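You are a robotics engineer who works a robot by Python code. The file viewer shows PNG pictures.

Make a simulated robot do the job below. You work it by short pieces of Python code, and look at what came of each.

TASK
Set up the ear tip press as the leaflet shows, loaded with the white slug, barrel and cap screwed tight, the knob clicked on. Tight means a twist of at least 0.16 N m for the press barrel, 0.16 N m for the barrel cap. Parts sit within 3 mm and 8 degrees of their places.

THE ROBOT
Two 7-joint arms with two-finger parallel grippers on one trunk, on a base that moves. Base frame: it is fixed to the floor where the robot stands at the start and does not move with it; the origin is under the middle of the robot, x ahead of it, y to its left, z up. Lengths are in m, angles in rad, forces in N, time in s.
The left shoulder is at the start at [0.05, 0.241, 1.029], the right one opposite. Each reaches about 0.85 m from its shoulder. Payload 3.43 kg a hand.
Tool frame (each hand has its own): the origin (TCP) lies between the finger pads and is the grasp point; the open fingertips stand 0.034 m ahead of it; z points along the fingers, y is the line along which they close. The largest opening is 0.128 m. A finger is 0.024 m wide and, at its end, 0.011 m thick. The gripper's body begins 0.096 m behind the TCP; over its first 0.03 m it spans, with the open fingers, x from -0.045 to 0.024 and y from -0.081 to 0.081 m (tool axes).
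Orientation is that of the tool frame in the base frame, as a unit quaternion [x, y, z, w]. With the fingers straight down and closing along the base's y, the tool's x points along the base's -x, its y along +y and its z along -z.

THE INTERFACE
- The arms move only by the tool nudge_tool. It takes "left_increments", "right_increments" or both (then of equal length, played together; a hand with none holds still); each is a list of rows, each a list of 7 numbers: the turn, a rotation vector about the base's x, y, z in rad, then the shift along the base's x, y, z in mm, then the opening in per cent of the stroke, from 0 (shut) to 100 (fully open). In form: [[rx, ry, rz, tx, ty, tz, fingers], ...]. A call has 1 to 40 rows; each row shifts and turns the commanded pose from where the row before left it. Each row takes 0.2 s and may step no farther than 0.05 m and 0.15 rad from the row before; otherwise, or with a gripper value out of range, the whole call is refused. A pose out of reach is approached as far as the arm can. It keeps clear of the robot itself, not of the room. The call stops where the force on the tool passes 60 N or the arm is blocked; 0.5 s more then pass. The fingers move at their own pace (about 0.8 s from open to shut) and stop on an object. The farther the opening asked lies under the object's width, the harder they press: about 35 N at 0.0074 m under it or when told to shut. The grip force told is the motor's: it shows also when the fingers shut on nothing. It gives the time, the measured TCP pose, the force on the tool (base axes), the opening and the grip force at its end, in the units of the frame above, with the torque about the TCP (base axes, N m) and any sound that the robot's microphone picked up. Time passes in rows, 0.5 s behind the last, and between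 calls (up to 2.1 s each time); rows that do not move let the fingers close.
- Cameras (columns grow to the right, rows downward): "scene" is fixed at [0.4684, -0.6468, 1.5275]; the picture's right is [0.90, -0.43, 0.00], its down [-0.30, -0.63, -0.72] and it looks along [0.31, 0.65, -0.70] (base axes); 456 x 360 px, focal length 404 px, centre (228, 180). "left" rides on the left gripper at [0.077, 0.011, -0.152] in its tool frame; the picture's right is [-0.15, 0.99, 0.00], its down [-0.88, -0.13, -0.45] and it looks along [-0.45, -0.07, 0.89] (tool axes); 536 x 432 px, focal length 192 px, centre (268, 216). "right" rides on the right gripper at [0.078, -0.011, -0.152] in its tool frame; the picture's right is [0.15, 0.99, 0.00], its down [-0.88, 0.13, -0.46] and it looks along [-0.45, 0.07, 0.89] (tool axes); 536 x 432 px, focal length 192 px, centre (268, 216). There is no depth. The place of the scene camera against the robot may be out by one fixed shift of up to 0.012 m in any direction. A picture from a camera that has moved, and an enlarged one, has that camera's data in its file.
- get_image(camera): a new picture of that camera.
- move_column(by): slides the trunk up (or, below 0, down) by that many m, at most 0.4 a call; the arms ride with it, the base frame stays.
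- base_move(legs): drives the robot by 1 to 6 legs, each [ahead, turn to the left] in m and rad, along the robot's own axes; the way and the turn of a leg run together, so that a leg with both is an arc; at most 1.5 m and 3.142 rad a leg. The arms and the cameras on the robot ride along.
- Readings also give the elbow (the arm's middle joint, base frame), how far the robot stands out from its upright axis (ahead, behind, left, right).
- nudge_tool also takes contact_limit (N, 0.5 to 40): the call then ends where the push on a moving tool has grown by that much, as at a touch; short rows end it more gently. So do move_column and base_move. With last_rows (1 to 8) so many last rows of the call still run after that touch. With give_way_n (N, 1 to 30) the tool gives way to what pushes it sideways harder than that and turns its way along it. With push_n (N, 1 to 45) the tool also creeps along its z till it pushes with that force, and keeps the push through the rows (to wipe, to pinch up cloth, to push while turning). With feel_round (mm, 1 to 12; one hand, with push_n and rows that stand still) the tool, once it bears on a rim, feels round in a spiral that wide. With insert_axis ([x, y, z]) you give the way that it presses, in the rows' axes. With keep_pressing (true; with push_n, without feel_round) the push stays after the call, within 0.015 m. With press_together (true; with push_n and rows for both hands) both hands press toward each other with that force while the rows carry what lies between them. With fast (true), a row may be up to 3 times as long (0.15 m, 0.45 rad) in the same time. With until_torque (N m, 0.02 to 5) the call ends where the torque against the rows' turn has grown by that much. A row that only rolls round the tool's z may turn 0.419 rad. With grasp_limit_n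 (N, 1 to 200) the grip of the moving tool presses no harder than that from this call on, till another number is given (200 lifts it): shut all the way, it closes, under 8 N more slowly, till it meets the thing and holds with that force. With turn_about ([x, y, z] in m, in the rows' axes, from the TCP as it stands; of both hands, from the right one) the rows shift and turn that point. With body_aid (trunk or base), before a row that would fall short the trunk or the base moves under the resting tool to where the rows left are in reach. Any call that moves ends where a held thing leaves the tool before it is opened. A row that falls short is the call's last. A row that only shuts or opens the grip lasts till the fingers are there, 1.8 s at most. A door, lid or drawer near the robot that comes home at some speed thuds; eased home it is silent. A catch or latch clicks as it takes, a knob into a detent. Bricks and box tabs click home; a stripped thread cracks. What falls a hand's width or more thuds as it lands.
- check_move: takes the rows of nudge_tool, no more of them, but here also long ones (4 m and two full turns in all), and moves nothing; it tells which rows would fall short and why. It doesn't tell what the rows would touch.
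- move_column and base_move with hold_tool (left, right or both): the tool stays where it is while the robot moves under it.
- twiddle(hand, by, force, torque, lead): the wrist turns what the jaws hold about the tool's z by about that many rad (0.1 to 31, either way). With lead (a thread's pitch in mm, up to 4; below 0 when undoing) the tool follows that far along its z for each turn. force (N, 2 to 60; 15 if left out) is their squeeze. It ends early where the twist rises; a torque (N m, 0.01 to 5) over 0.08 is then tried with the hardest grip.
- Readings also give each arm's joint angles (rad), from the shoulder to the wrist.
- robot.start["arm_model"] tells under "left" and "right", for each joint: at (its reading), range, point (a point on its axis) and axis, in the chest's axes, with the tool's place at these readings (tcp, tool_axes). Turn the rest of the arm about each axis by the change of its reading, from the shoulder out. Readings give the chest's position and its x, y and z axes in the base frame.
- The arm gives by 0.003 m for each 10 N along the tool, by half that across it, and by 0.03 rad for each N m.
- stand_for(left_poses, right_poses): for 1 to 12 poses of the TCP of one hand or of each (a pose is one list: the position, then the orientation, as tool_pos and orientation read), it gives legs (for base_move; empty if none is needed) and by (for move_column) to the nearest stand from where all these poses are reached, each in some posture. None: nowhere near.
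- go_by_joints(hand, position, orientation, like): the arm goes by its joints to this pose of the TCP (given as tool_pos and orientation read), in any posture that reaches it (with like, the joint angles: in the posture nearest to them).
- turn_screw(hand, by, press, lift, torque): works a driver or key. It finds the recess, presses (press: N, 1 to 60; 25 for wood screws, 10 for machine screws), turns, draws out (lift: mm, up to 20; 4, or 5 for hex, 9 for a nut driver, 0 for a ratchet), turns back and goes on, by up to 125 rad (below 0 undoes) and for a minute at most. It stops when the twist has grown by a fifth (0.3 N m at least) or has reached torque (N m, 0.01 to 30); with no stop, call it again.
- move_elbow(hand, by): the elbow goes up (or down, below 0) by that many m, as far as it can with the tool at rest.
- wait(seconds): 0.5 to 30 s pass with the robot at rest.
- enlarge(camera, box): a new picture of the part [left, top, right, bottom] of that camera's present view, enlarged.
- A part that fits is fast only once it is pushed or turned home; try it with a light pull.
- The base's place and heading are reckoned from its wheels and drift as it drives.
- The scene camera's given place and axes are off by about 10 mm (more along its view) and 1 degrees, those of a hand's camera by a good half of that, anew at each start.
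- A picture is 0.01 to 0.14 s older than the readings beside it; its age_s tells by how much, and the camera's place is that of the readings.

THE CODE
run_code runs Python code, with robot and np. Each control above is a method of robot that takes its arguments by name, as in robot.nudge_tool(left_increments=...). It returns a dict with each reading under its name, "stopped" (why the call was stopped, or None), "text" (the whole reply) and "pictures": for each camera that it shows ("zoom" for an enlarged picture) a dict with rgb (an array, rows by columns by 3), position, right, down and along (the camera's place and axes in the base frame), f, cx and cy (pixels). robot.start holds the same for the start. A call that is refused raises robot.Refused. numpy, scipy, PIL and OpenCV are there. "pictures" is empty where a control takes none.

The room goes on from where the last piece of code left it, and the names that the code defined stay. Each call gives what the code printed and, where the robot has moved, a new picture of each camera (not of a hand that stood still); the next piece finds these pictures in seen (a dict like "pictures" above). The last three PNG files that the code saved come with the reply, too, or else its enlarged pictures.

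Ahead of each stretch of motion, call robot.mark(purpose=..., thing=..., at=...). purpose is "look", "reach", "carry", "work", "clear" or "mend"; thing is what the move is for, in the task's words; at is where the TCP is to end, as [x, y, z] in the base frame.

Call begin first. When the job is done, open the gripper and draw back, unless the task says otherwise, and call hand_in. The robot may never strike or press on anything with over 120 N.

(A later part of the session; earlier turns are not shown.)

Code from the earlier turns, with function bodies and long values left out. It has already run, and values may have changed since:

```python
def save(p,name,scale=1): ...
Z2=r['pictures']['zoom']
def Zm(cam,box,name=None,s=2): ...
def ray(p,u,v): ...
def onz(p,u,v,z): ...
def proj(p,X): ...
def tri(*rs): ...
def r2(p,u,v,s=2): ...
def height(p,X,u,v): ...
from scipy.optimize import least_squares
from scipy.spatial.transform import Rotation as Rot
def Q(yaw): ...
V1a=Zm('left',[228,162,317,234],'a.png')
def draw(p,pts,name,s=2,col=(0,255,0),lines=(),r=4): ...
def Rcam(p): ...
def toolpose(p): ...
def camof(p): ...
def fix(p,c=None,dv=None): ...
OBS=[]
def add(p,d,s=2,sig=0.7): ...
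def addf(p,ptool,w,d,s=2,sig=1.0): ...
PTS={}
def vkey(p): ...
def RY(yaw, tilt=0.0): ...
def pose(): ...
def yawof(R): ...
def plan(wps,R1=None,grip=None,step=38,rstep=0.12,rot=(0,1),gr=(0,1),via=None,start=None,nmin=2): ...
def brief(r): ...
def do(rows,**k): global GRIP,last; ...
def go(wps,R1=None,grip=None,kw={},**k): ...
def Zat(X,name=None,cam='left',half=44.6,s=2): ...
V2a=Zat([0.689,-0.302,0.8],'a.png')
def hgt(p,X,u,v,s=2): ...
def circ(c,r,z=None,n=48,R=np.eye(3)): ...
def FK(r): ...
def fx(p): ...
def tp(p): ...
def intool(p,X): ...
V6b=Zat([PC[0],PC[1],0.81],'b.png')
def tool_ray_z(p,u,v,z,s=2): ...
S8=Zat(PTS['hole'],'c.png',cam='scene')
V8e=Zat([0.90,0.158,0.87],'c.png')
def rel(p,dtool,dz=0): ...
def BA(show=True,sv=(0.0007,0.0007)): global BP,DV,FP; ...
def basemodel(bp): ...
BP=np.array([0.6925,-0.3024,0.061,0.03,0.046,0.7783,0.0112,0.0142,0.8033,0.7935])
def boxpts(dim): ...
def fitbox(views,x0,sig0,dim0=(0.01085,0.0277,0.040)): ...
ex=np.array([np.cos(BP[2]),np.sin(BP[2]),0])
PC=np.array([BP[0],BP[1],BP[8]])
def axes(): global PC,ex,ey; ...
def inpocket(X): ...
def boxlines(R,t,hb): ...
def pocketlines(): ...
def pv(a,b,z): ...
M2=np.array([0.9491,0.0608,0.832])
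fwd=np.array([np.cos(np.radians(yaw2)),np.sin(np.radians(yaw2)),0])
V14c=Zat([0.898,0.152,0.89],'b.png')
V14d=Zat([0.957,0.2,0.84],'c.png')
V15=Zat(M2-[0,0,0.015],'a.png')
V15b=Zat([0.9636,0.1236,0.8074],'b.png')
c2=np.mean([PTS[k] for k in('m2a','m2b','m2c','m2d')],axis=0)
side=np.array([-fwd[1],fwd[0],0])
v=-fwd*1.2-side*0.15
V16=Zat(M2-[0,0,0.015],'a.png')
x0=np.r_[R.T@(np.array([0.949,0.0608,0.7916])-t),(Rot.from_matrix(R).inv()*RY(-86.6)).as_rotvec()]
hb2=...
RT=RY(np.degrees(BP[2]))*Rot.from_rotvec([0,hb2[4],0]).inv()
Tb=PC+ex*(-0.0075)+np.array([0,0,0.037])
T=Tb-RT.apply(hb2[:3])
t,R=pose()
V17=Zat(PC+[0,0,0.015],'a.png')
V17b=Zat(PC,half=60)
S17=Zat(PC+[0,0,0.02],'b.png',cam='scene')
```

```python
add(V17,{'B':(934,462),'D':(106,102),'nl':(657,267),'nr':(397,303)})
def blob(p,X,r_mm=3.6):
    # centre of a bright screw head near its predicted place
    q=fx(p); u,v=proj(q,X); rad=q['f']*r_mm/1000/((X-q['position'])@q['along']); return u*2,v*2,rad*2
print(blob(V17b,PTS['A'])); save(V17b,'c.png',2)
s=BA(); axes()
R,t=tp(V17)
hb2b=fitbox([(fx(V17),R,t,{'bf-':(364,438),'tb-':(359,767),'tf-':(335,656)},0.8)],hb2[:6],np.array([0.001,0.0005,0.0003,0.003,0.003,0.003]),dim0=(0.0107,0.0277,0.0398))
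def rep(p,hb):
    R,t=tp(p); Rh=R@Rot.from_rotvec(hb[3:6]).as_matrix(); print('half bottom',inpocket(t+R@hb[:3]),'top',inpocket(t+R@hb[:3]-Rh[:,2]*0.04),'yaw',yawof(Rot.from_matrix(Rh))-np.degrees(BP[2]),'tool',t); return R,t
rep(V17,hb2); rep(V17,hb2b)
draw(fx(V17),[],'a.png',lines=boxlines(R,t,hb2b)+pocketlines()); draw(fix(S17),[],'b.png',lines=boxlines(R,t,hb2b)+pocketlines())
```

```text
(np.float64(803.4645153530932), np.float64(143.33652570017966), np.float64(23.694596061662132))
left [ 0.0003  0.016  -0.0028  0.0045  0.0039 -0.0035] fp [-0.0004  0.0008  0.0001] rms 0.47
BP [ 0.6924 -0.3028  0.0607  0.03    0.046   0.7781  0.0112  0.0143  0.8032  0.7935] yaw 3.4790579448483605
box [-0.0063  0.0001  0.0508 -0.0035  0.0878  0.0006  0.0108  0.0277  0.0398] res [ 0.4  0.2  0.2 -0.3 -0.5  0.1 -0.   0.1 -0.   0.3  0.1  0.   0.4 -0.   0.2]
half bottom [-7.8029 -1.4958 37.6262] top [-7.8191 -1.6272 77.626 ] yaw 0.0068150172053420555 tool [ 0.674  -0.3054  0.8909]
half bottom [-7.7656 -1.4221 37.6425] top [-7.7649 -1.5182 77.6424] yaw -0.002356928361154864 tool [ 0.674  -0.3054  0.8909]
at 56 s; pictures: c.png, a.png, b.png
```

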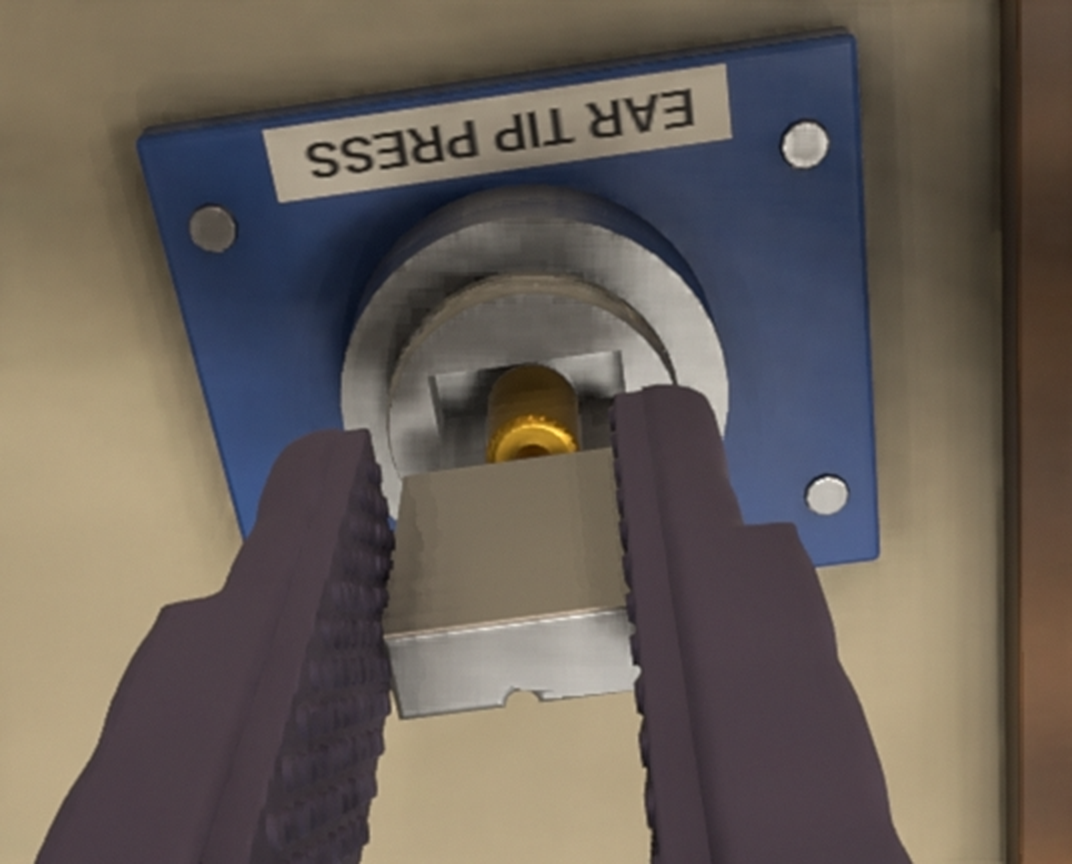

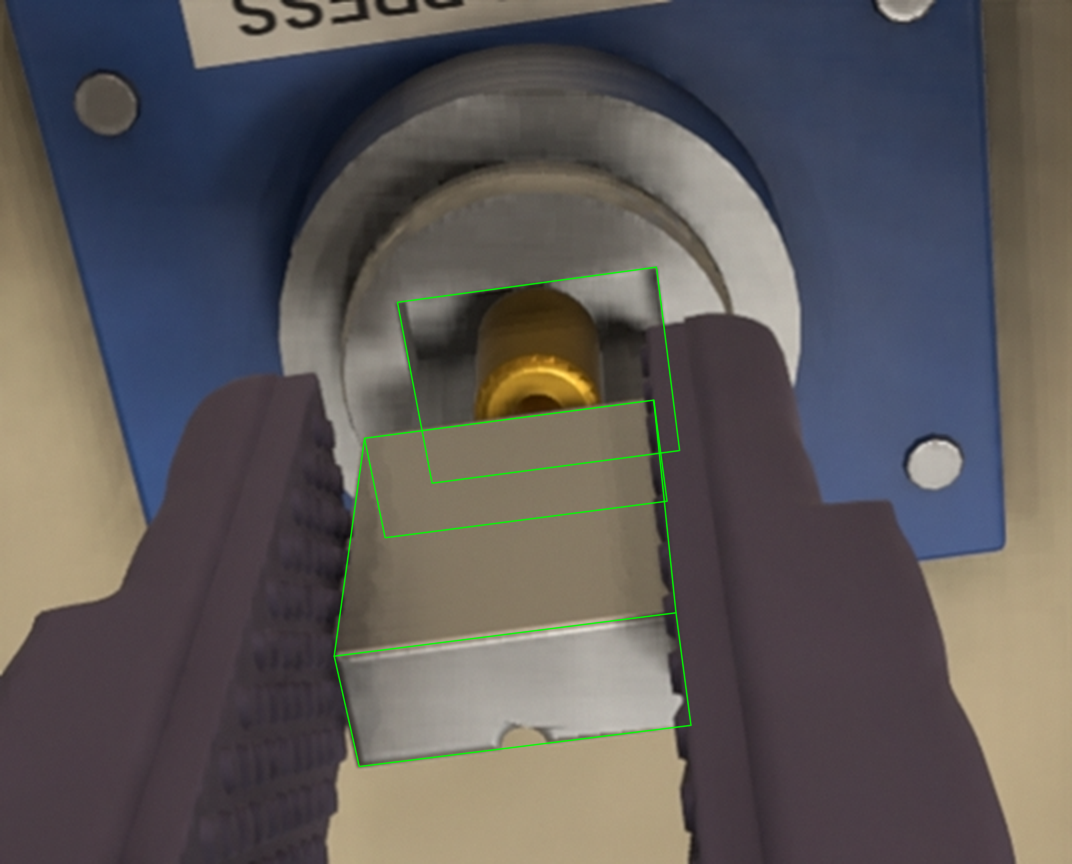

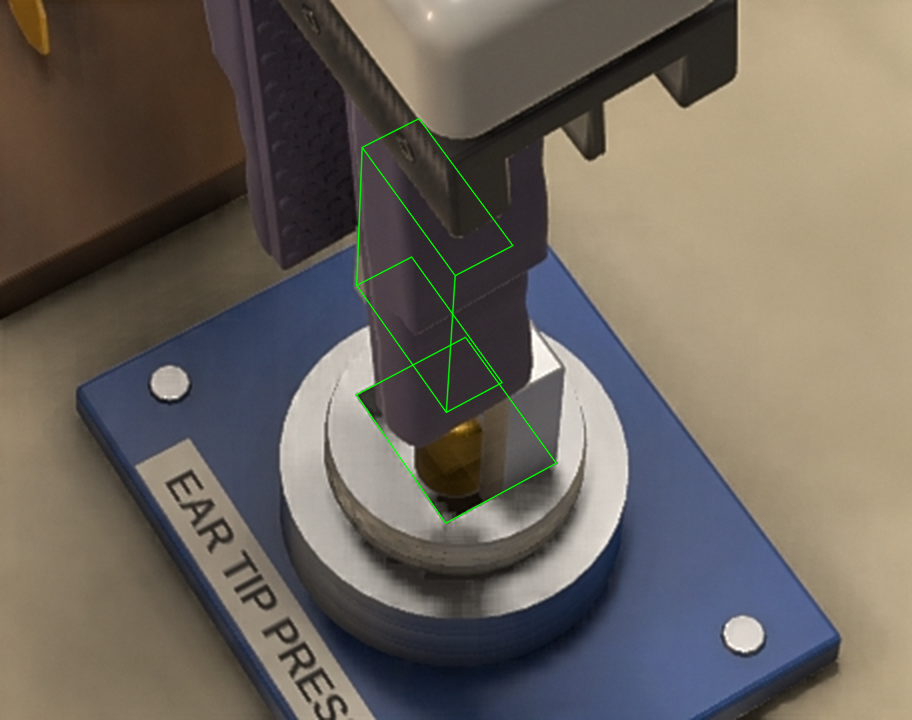

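```python
do([[0,0,0]+pv(0.7,1.3,-6)+[0],[0,0,0,0,0,-8,0],[0,0,0,0,0,-8,0],[0,0,0]+pv(0.4,0,-7)+[0],[0,0,0]+pv(0.5,0,-6.3)+[0]],contact_limit=3)
V18=Zat(PC+[0,0,0.003],'a.png'); V18b=Zat(PC,'c.png',half=60); S18=Zat(PC+[0,0,0.02],'b.png',cam='scene')
```

```text
stopped: None | pos [0.6739, -0.3039, 0.8546] F [0.2, 1.2, -0.2] M [0.01, 0.0, 0.02] w 0.0272 gf 35.4 j [1.356, 0.782, -1.4, 1.724, 1.344, -1.651, 2.037]
    ["left joints allow a turn about the tool's z of: [5.061, -0.873]"]
    cam-pose [ 0.6749 -0.3029  0.8544] yaw 3.51 z-axis [ 0.087   0.0051 -0.9962]
at 58 s; pictures: scene, left, a.png, c.png, b.png
```

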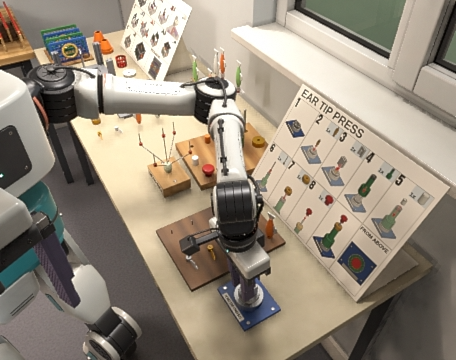

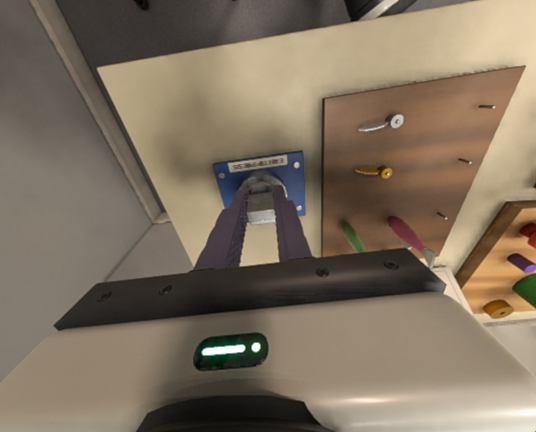

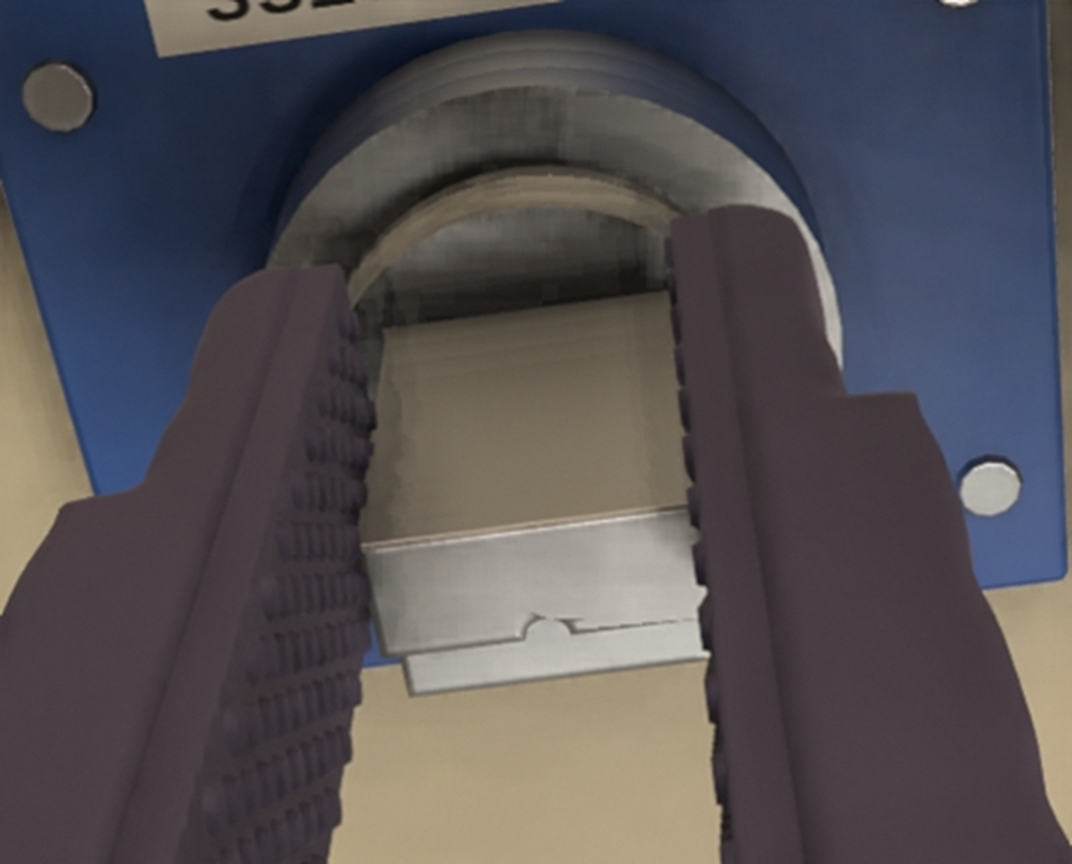

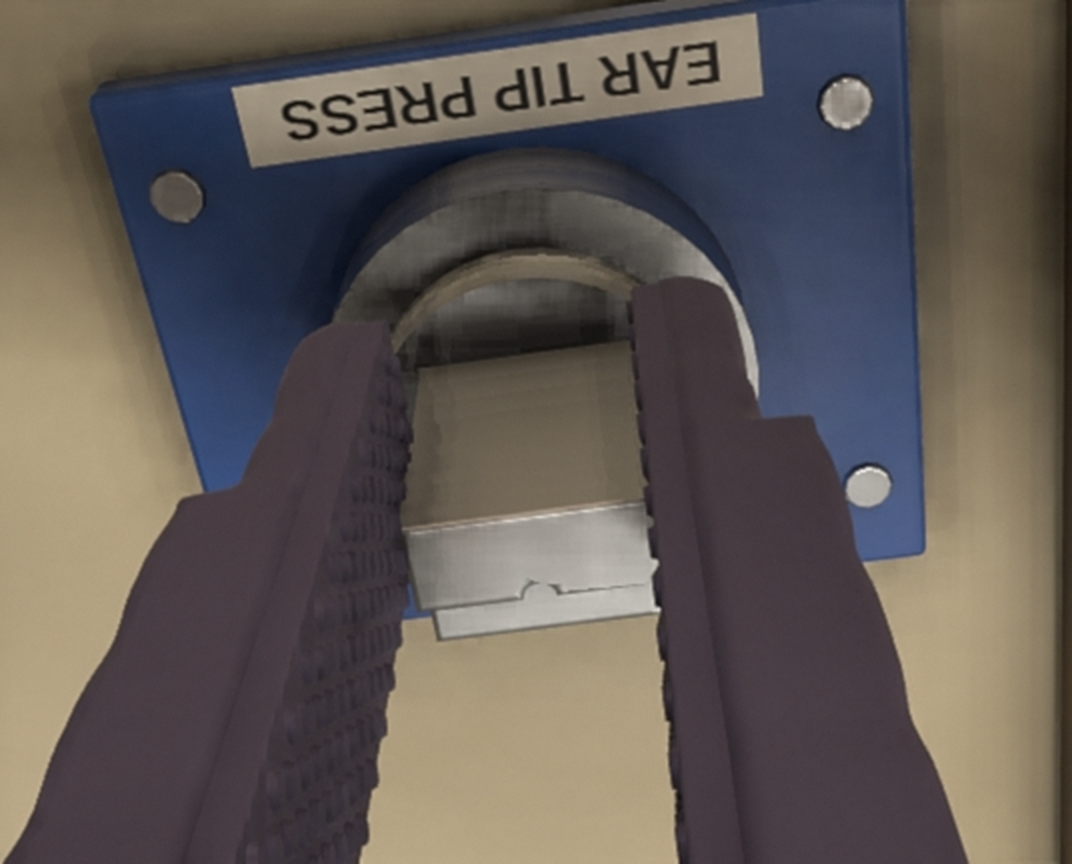

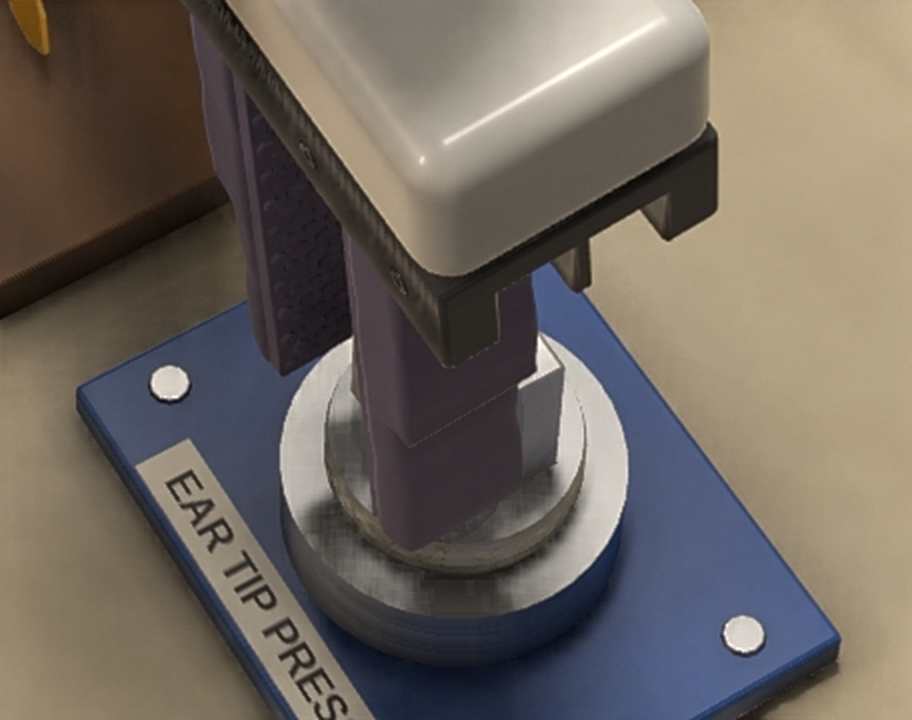

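```python
add(V17b,{'A':(805,145)}); add(V18,{'B':(990,487),'D':(58,96)}); add(V18b,{'A':(846,103),'B':(868,486),'D':(177,197)})
s=BA(); axes(); R,t=rep(V18,hb2b)
print('half 1 far corner',inpocket(onz(fx(V18),409/2,696/2,0.8333)))
draw(fx(V18),[],'a.png',lines=boxlines(R,t,hb2b)+pocketlines()); draw(fix(S18),[],'b.png',lines=boxlines(R,t,hb2b)+pocketlines())
```

```text
left [ 0.0004  0.0161 -0.0027  0.0044  0.0039 -0.0036] fp [-0.0004  0.0008  0.0001] rms 0.47
BP [ 0.6924 -0.3027  0.0607  0.03    0.046   0.778   0.0112  0.0142  0.8031  0.7934] yaw 3.4775840450349347
half bottom [-6.707   0.2146  2.2149] top [-6.6871  0.0877 42.2147] yaw -0.005509663562021316 tool [ 0.675  -0.3036  0.8553]
half 1 far corner [ 10.8188 -14.4219  30.209 ]
at 58 s; pictures: a.png, b.png
```

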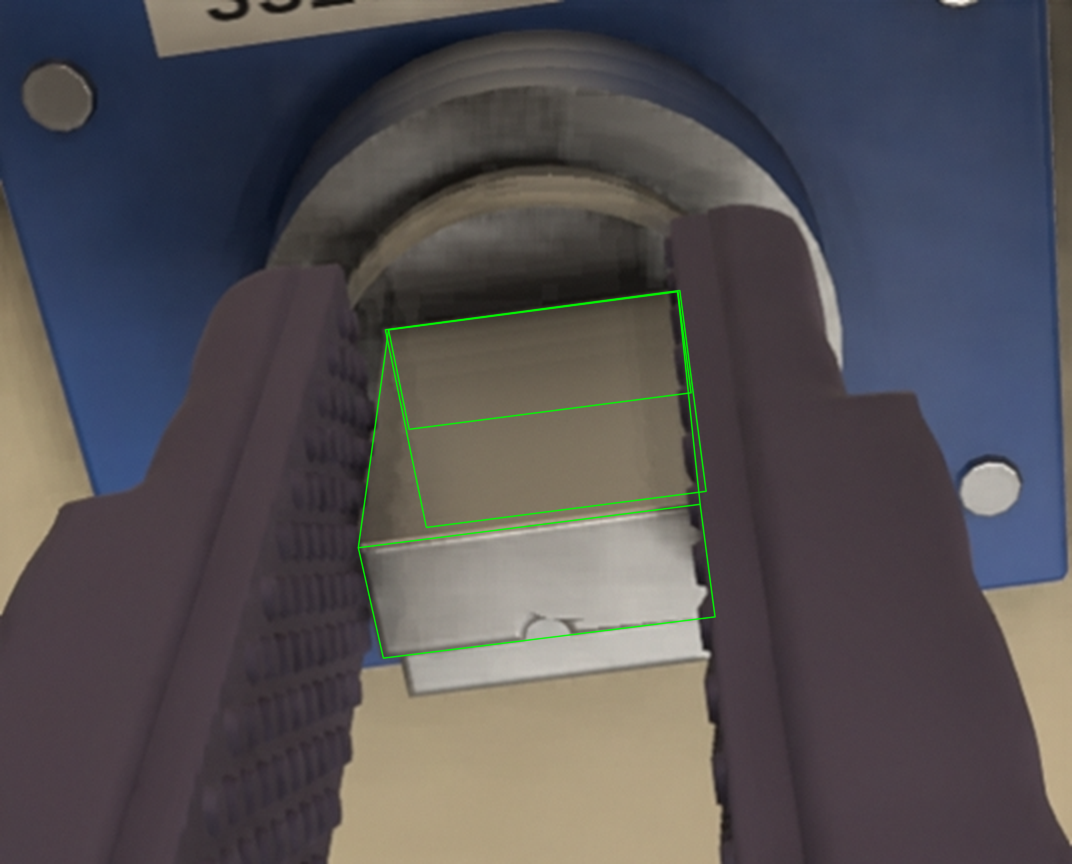

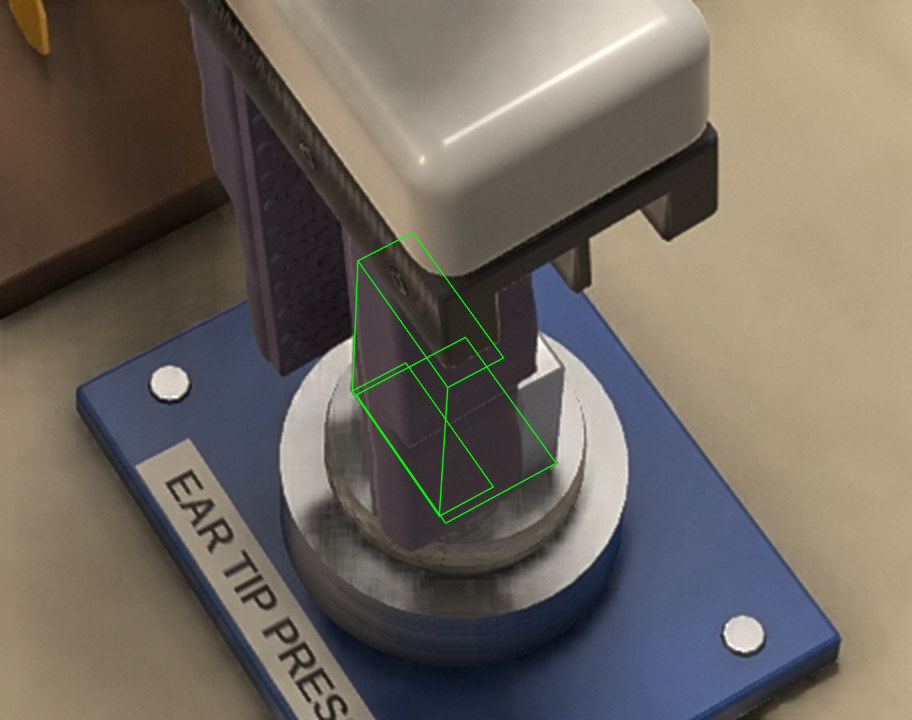

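```python
do([[0,0,0]+pv(1.25,-0.2,-0.4)+[0],[0,0,0,0,0,-1.3,0],[0,0,0,0,0,-1.5,0]]+[[0,0,0,0,0,-2.5,0]]*3+[[0,0,0,0,0,-1.2,0]]*2,contact_limit=3.5)
V19=Zat(PC+[0,0,0.003],'a.png'); V19b=Zat(PC,'c.png',half=60); S19=Zat(PC+[0,0,0.02],'b.png',cam='scene')
```

```text
stopped: stopped in row 8 (left hand): the force on the tool changed by as much as was asked; the commanded pose now lies on the row's line, as far along as the tool got | pos [0.6771, -0.3045, 0.844] F [-0.8, -0.1, 0.5] M [-0.03, -0.01, -0.01] w 0.0272 gf 35.2 j [1.339, 0.773, -1.408, 1.709, 1.326, -1.637, 2.032]
    ["left joints allow a turn about the tool's z of: [5.061, -1.047]", "stopped in row 8 (left hand): the force on the tool changed by as much as was asked; the commanded pose now lies on the row's line, as far along as the tool got"]
    cam-pose [ 0.6763 -0.3048  0.8445] yaw 3.42 z-axis [ 0.0911  0.0118 -0.9958]
at 60 s; pictures: scene, left, a.png, c.png, b.png
```

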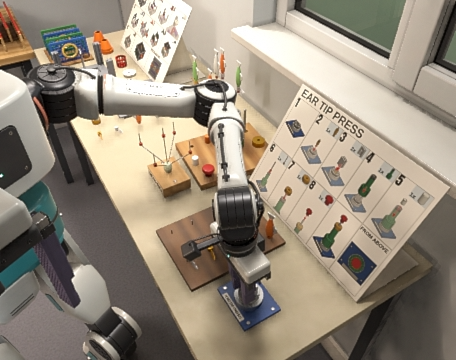

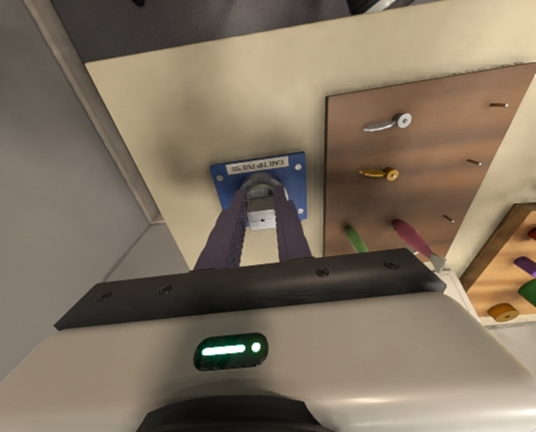

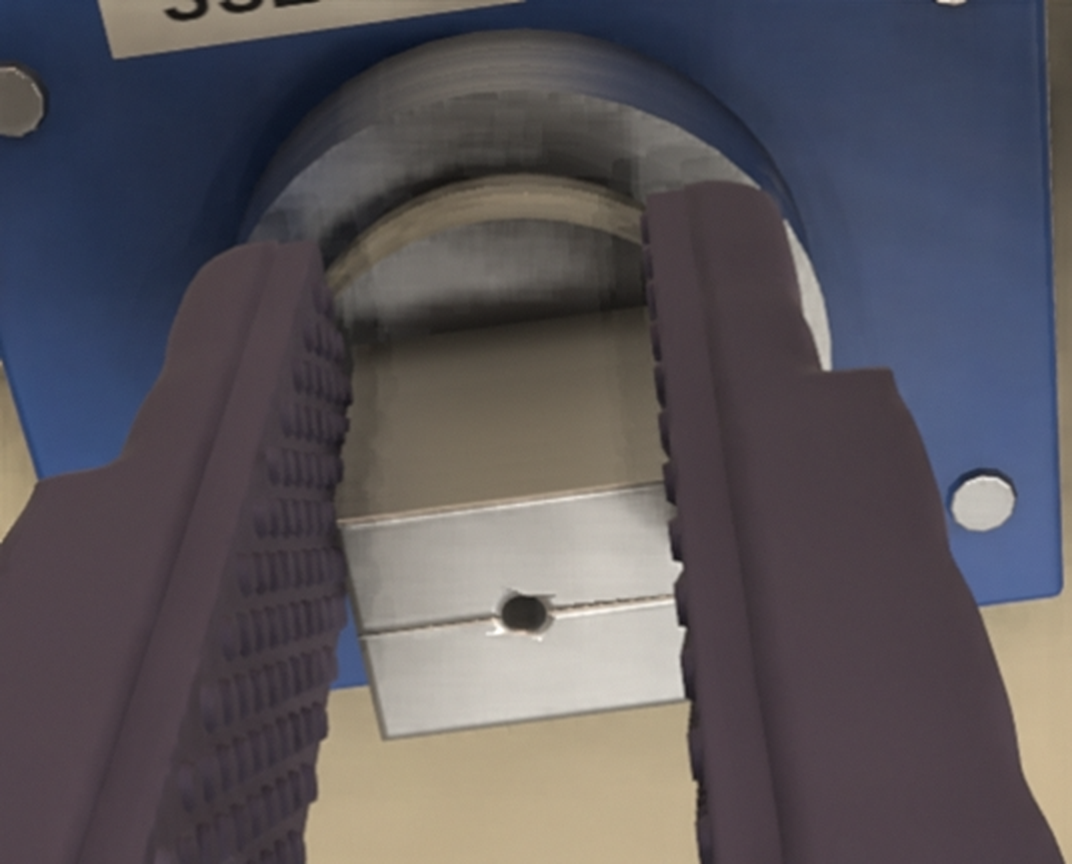

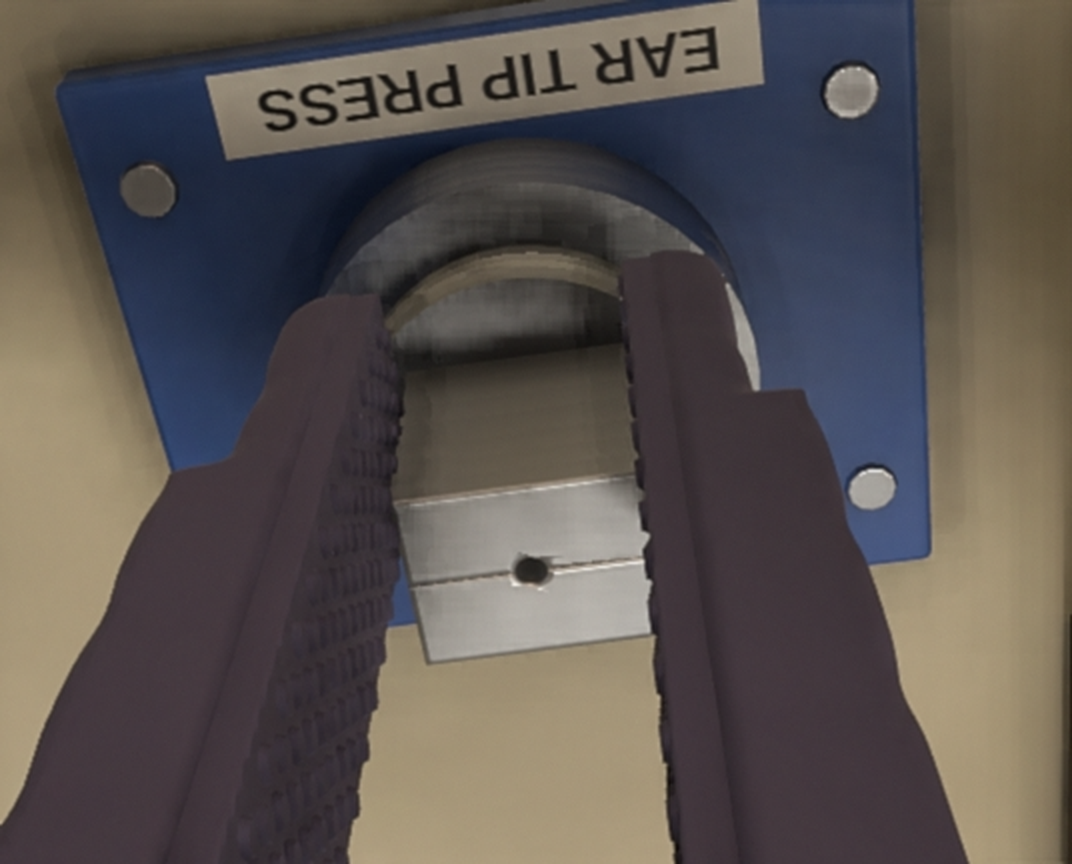

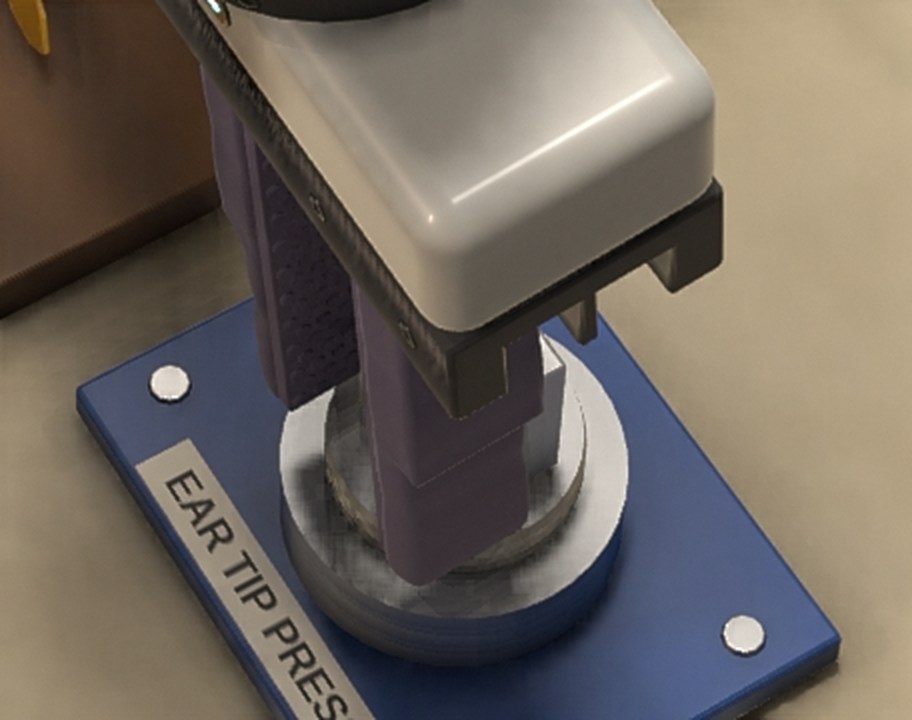

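```python
from scipy.ndimage import map_coordinates, gaussian_filter
def projN(q,X):
    Y=np.array(X)-q['position']; z=Y@q['along']; return np.c_[q['cx']+q['f']*(Y@q['right'])/z,q['cy']+q['f']*(Y@q['down'])/z]
def edgepts(q,c,r,a0=0,a1=360,win=6,n=60,R=np.eye(3),thr=6):
    # edge points near the projection of a level circle; angles in base degrees
    A=np.radians(np.linspace(a0,a1,n,endpoint=False)); D=(R@np.c_[np.cos(A),np.sin(A),0*A].T).T
    U=projN(q,c+r*D); T=projN(q,c+r*(R@np.c_[np.cos(A+.01),np.sin(A+.01),0*A].T).T)-U; N=np.c_[T[:,1],-T[:,0]]; N/=np.linalg.norm(N,axis=1)[:,None]
    im=gaussian_filter(q['rgb'].astype(float),(0.7,0.7,0)); s=np.arange(-win,win+.01,0.25); out=[]
    for u,nn in zip(U,N):
        P=u+s[:,None]*nn-0.5
        if P.min()<1 or P[:,0].max()>im.shape[1]-2 or P[:,1].max()>im.shape[0]-2: continue
        v=np.array([map_coordinates(im[:,:,k],[P[:,1],P[:,0]],order=1) for k in range(3)]); g=np.linalg.norm(np.gradient(v,0.25,axis=1),axis=0); g=gaussian_filter(g,2); i=g.argmax()
        if 0<i<len(s)-1 and g[i]>thr: out.append(u+s[i]*nn)
    return np.array(out)
def fitcirc(views,c,r,sigz=None,sigr=None,iters=(8,4,2.5)):
    x=np.r_[c,r]; x00=x.copy()
    for win in iters:
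        E=[(q,edgepts(q,x[:3],x[3],a0,a1,win)) for q,a0,a1 in views]
        def res(x):
            out=[]
            for q,e in E:
                if not len(e): continue
                d=q['along']+np.outer((e[:,0]-q['cx'])/q['f'],q['right'])+np.outer((e[:,1]-q['cy'])/q['f'],q['down']); k=(x[2]-q['position'][2])/d[:,2]
                P=q['position']+d*k[:,None]; out.append((np.linalg.norm(P[:,:2]-x[:2],axis=1)-x[3])/(k/q['f'])/0.6)
            out.append([(x[2]-x00[2])/(sigz or 1),(x[3]-x00[3])/(sigr or 1)]); return np.concatenate(out)
        s=least_squares(res,x,x_scale=0.001,loss='cauchy'); x=s.x
    print('circle',x,'n',[len(e) for _,e in E],'med res',np.median(np.abs(s.fun)).round(2)); return x
b0=np.array([0.8979,0.1521,0.9104])
bt=fitcirc([(fx(V8e),0,360),(fx(V14c),0,360),(fix(Z2),0,360)],b0,0.0103)
bo=fitcirc([(fx(V8e),200,340),(fx(V14c),110,250)],bt[:3],0.0137,sigz=0.0001)
draw(fix(Z2),[],'a.png',lines=[circ(bt[:3],bt[3]),circ(bt[:3],bo[3]),circ(bt[:3],0.025,0.7917),circ(bt[:3],0.025,0.829),circ(bt[:3],0.0143,0.836)])
draw(fx(V8e),[],'b.png',lines=[circ(bt[:3],bt[3]),circ(bt[:3],bo[3]),circ(bt[:3],0.025,0.7917),circ(bt[:3],0.025,0.829),circ(bt[:3],0.0143,0.836)])
boss=fitcirc([(fix(S8),0,360),(fx(V1a),0,360),(fx(V2a),0,360)],PC,0.0205)
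disc=fitcirc([(fix(S8),0,360),(fx(V1a),0,360),(fx(V6b),90,270)],PC-[0,0,0.009],0.0275)
```

```text
circle [0.8981 0.152  0.9099 0.0105] n [36, 21, 49] med res 1.01
circle [0.8989 0.1518 0.9097 0.0147] n [49, 60] med res 0.31
circle [ 0.6925 -0.3028  0.8031  0.0218] n [37, 59, 52] med res 0.43
circle [ 0.6925 -0.3027  0.7933  0.03  ] n [60, 60, 57] med res 0.41
at 60 s; pictures: a.png, b.png
```

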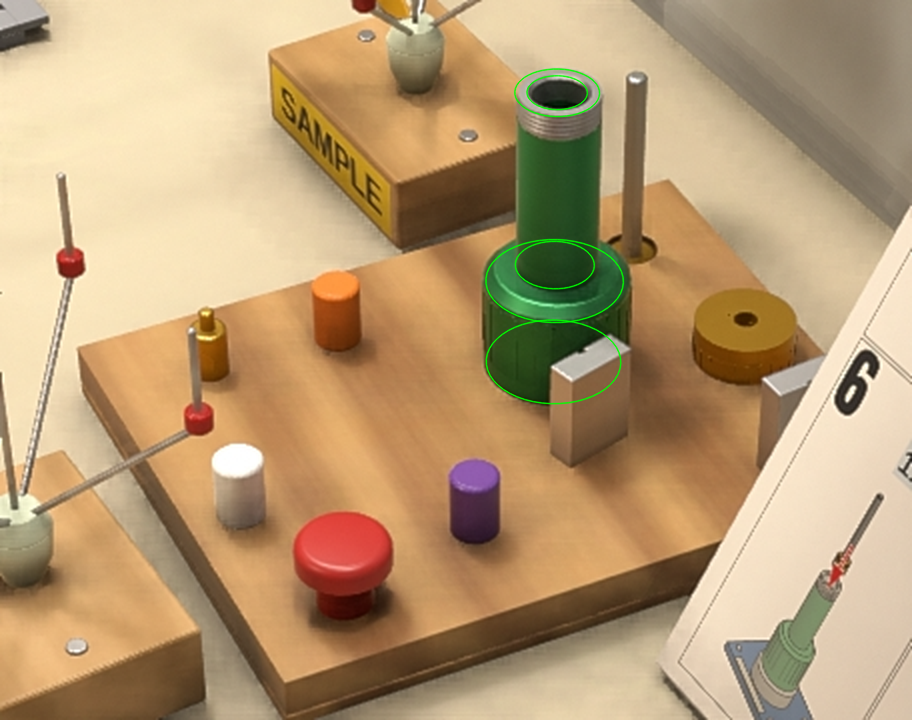

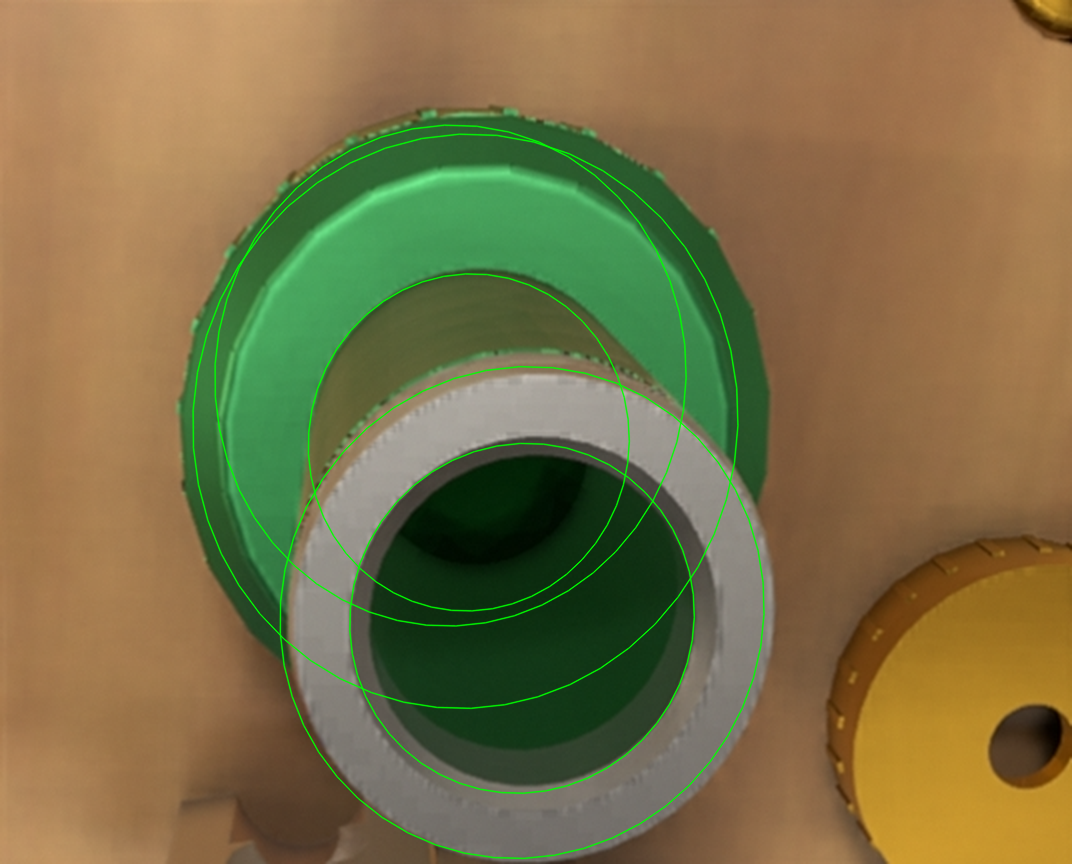

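```python
bt=fitcirc([(fx(V8e),0,360),(fx(V14c),0,360)],bo[:3],0.0111,iters=(3,2,2))
robot.mark(purpose='clear',thing='second mould half',at=[0.676,-0.304,0.845])
do([[0,0,0,0,0,0.3,32]])
robot.mark(purpose='reach',thing='press barrel',at=[bt[0],bt[1],0.898])
t,R=pose()
go([[t[0]-0.001,t[1],0.875],[t[0]+0.002,t[1]+0.004,0.905],[0.73,-0.19,0.965],[0.81,0.0,0.995],[bt[0]-0.02,bt[1]-0.025,0.99],[bt[0],bt[1],0.958]],RY(50),grip=38,rot=(0.15,0.85),gr=(0.15,0.6))
V20=Zat(bt[:3]-[0,0,0.02],'a.png'); V20b=Zat([0.957,0.2,0.84],'b.png'); S20=Zat(PC+[0,0,0.015],'c.png',cam='scene')
```

```text
circle [0.8989 0.1518 0.9099 0.0112] n [45, 60] med res 0.42
stopped: None | pos [0.677, -0.3044, 0.844] F [-0.1, 0.4, -0.1] M [0.04, -0.02, -0.04] w 0.0413 gf 0.0 j [1.339, 0.773, -1.408, 1.709, 1.326, -1.637, 2.032]
    ["left joints allow a turn about the tool's z of: [5.061, -1.047]"]
    cam-pose [ 0.6763 -0.3047  0.8445] yaw 3.42 z-axis [ 0.0911  0.0119 -0.9958]
24 rows
stopped: None | pos [0.9003, 0.1534, 0.9571] F [0.5, -0.9, -0.6] M [0.01, 0.05, -0.01] w 0.0481 gf 0.0 j [1.388, 2.04, -1.29, 1.634, 1.662, -1.677, 1.536]
    ["left joints allow a turn about the tool's z of: [4.538, -1.396]"]
    cam-pose [0.9003 0.1539 0.9566] yaw 50.03 z-axis [ 0.0013 -0.0025 -1.    ]
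at 66 s; pictures: scene, left, a.png, b.png, c.png
```

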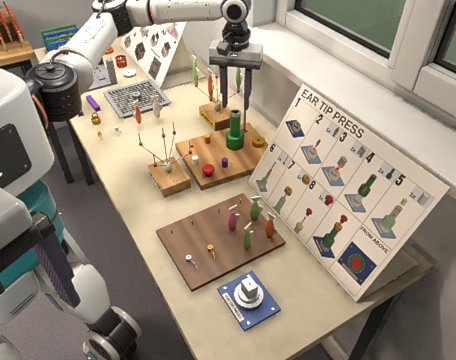

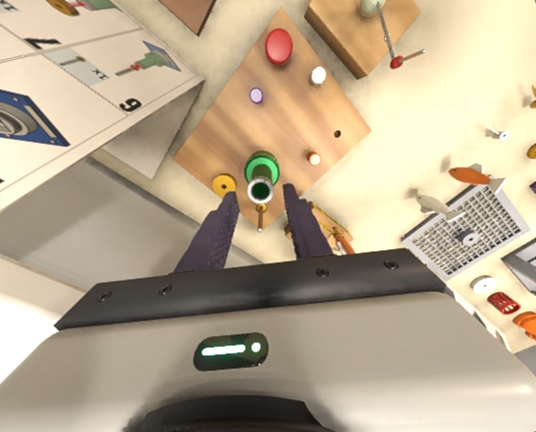

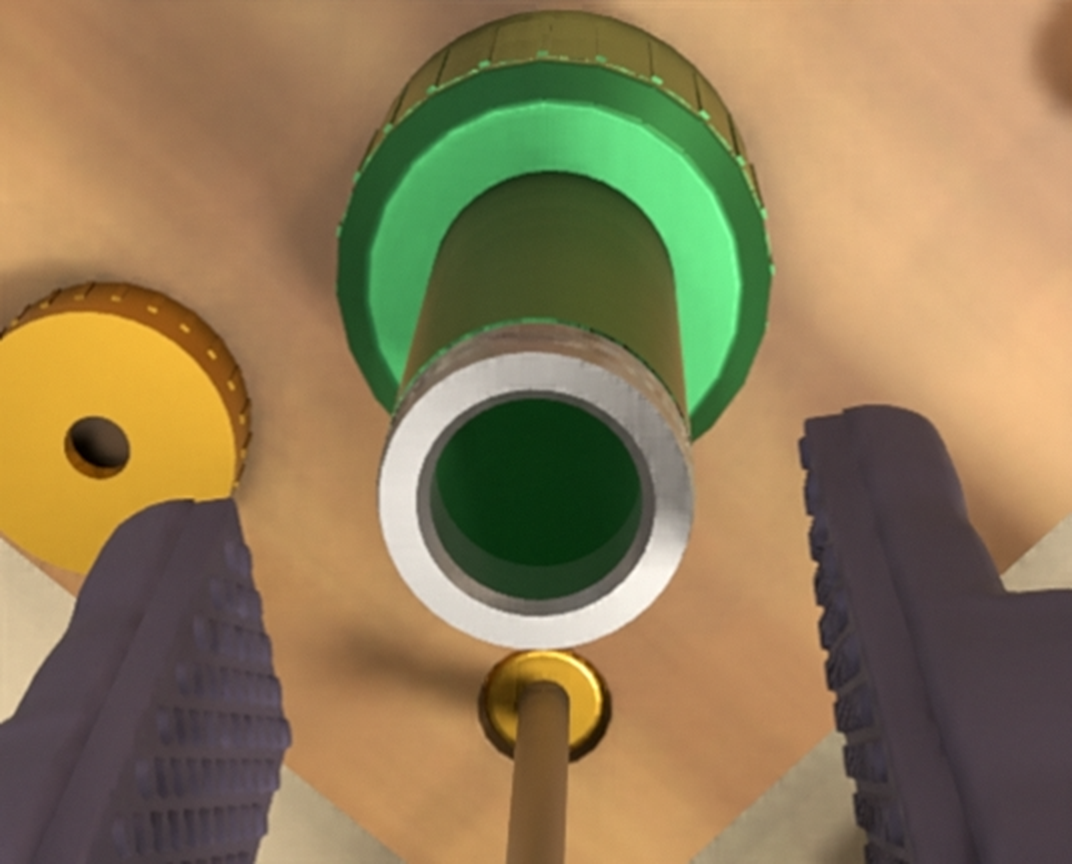

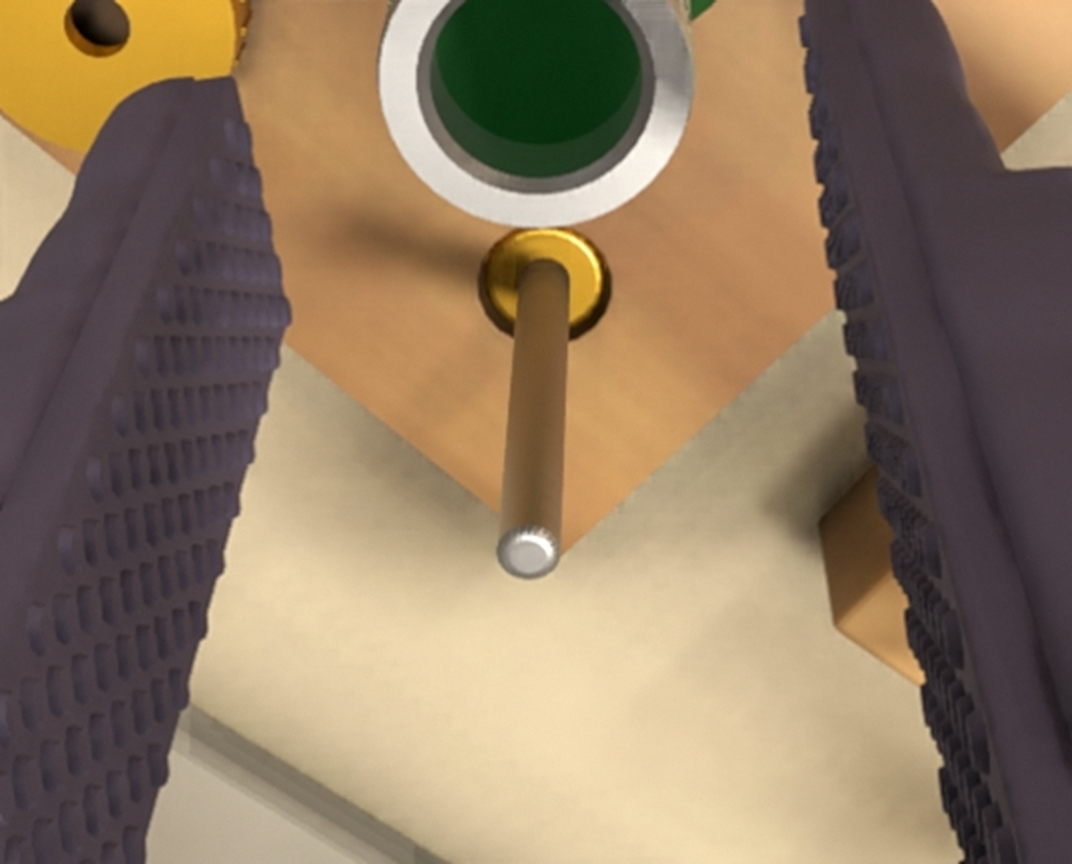

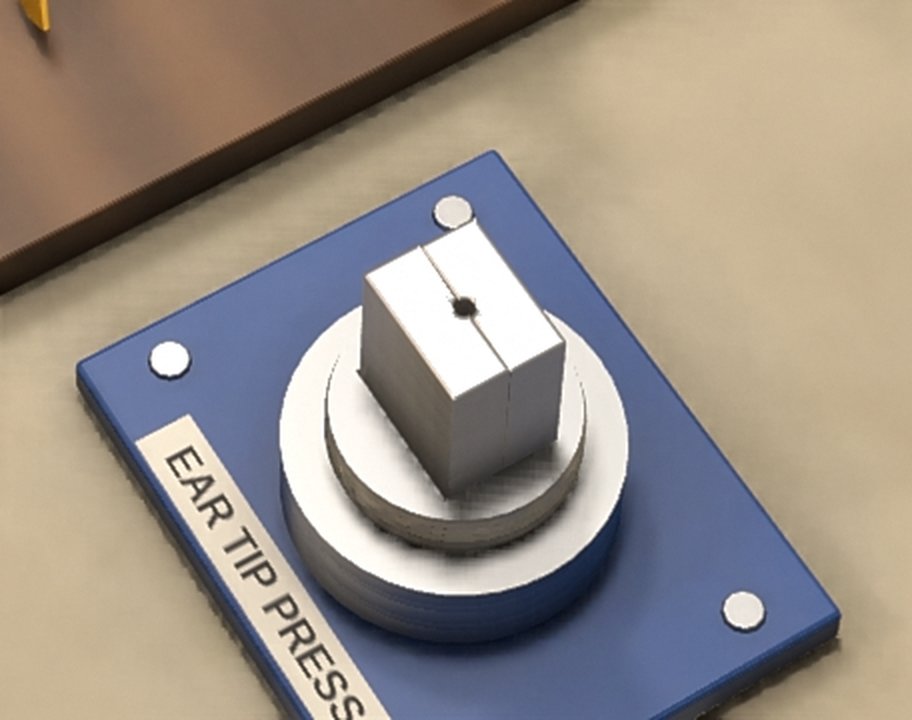

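```python
OBS[:]=[o for o in OBS if not(o[1]=='barrel')]
def addcirc(p,name,c,r,a0=0,a1=360,iters=(8,3,2),sig=0.5):
    q=fx(p); x=fitcirc([(q,a0,a1)],c,r,sigz=0.0003,sigr=0.00005,iters=iters); u,v=proj(q,x[:3]); OBS.append((p,name,u,v,sig)); return x
for p in (V8e,V14c,V20): addcirc(p,'barrel',bt[:3],0.0112,iters=(3,2,2))
add(V20,{'cap':(97,446)}); add(V20b,{'rod':(528,553)}); add(V14d,{'rod':(540,270)})
V20c=Zat([0.76,0.10,0.81],'b.png',half=55)
s=BA(); axes()
for k in('barrel','rod','cap','white'): print(k,PTS[k])
print(intool(V20,PTS['barrel']),tp(V20)[1])
c=PTS['barrel']; draw(fx(V20),[],'a.png',lines=[circ(c,0.0112),circ(c,0.0147),circ(c,0.027,0.7917),circ(c,0.027,0.829)])
```

```text
circle [0.8989 0.1517 0.9099 0.0112] n [45] med res 0.16
circle [0.8988 0.1518 0.9098 0.0112] n [60] med res 0.04
circle [0.8988 0.1516 0.9099 0.0111] n [60] med res 0.02
left [-0.0006  0.0149 -0.0032  0.0047  0.0037 -0.0036] fp [-0.0004  0.0008  0.0001] rms 0.48
BP [ 0.6924 -0.3028  0.0607  0.03    0.046   0.7781  0.0112  0.0143  0.8032  0.7935] yaw 3.477055785000505
barrel [0.8991 0.1518 0.9097]
rod [0.9572 0.2002 0.8699]
cap [0.963  0.1235 0.8076]
white [0.7596 0.1244 0.817 ]
[ 0.0023 -0.0002  0.048 ] [0.9003 0.1537 0.9577]
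at 66 s; pictures: b.png, a.png
```

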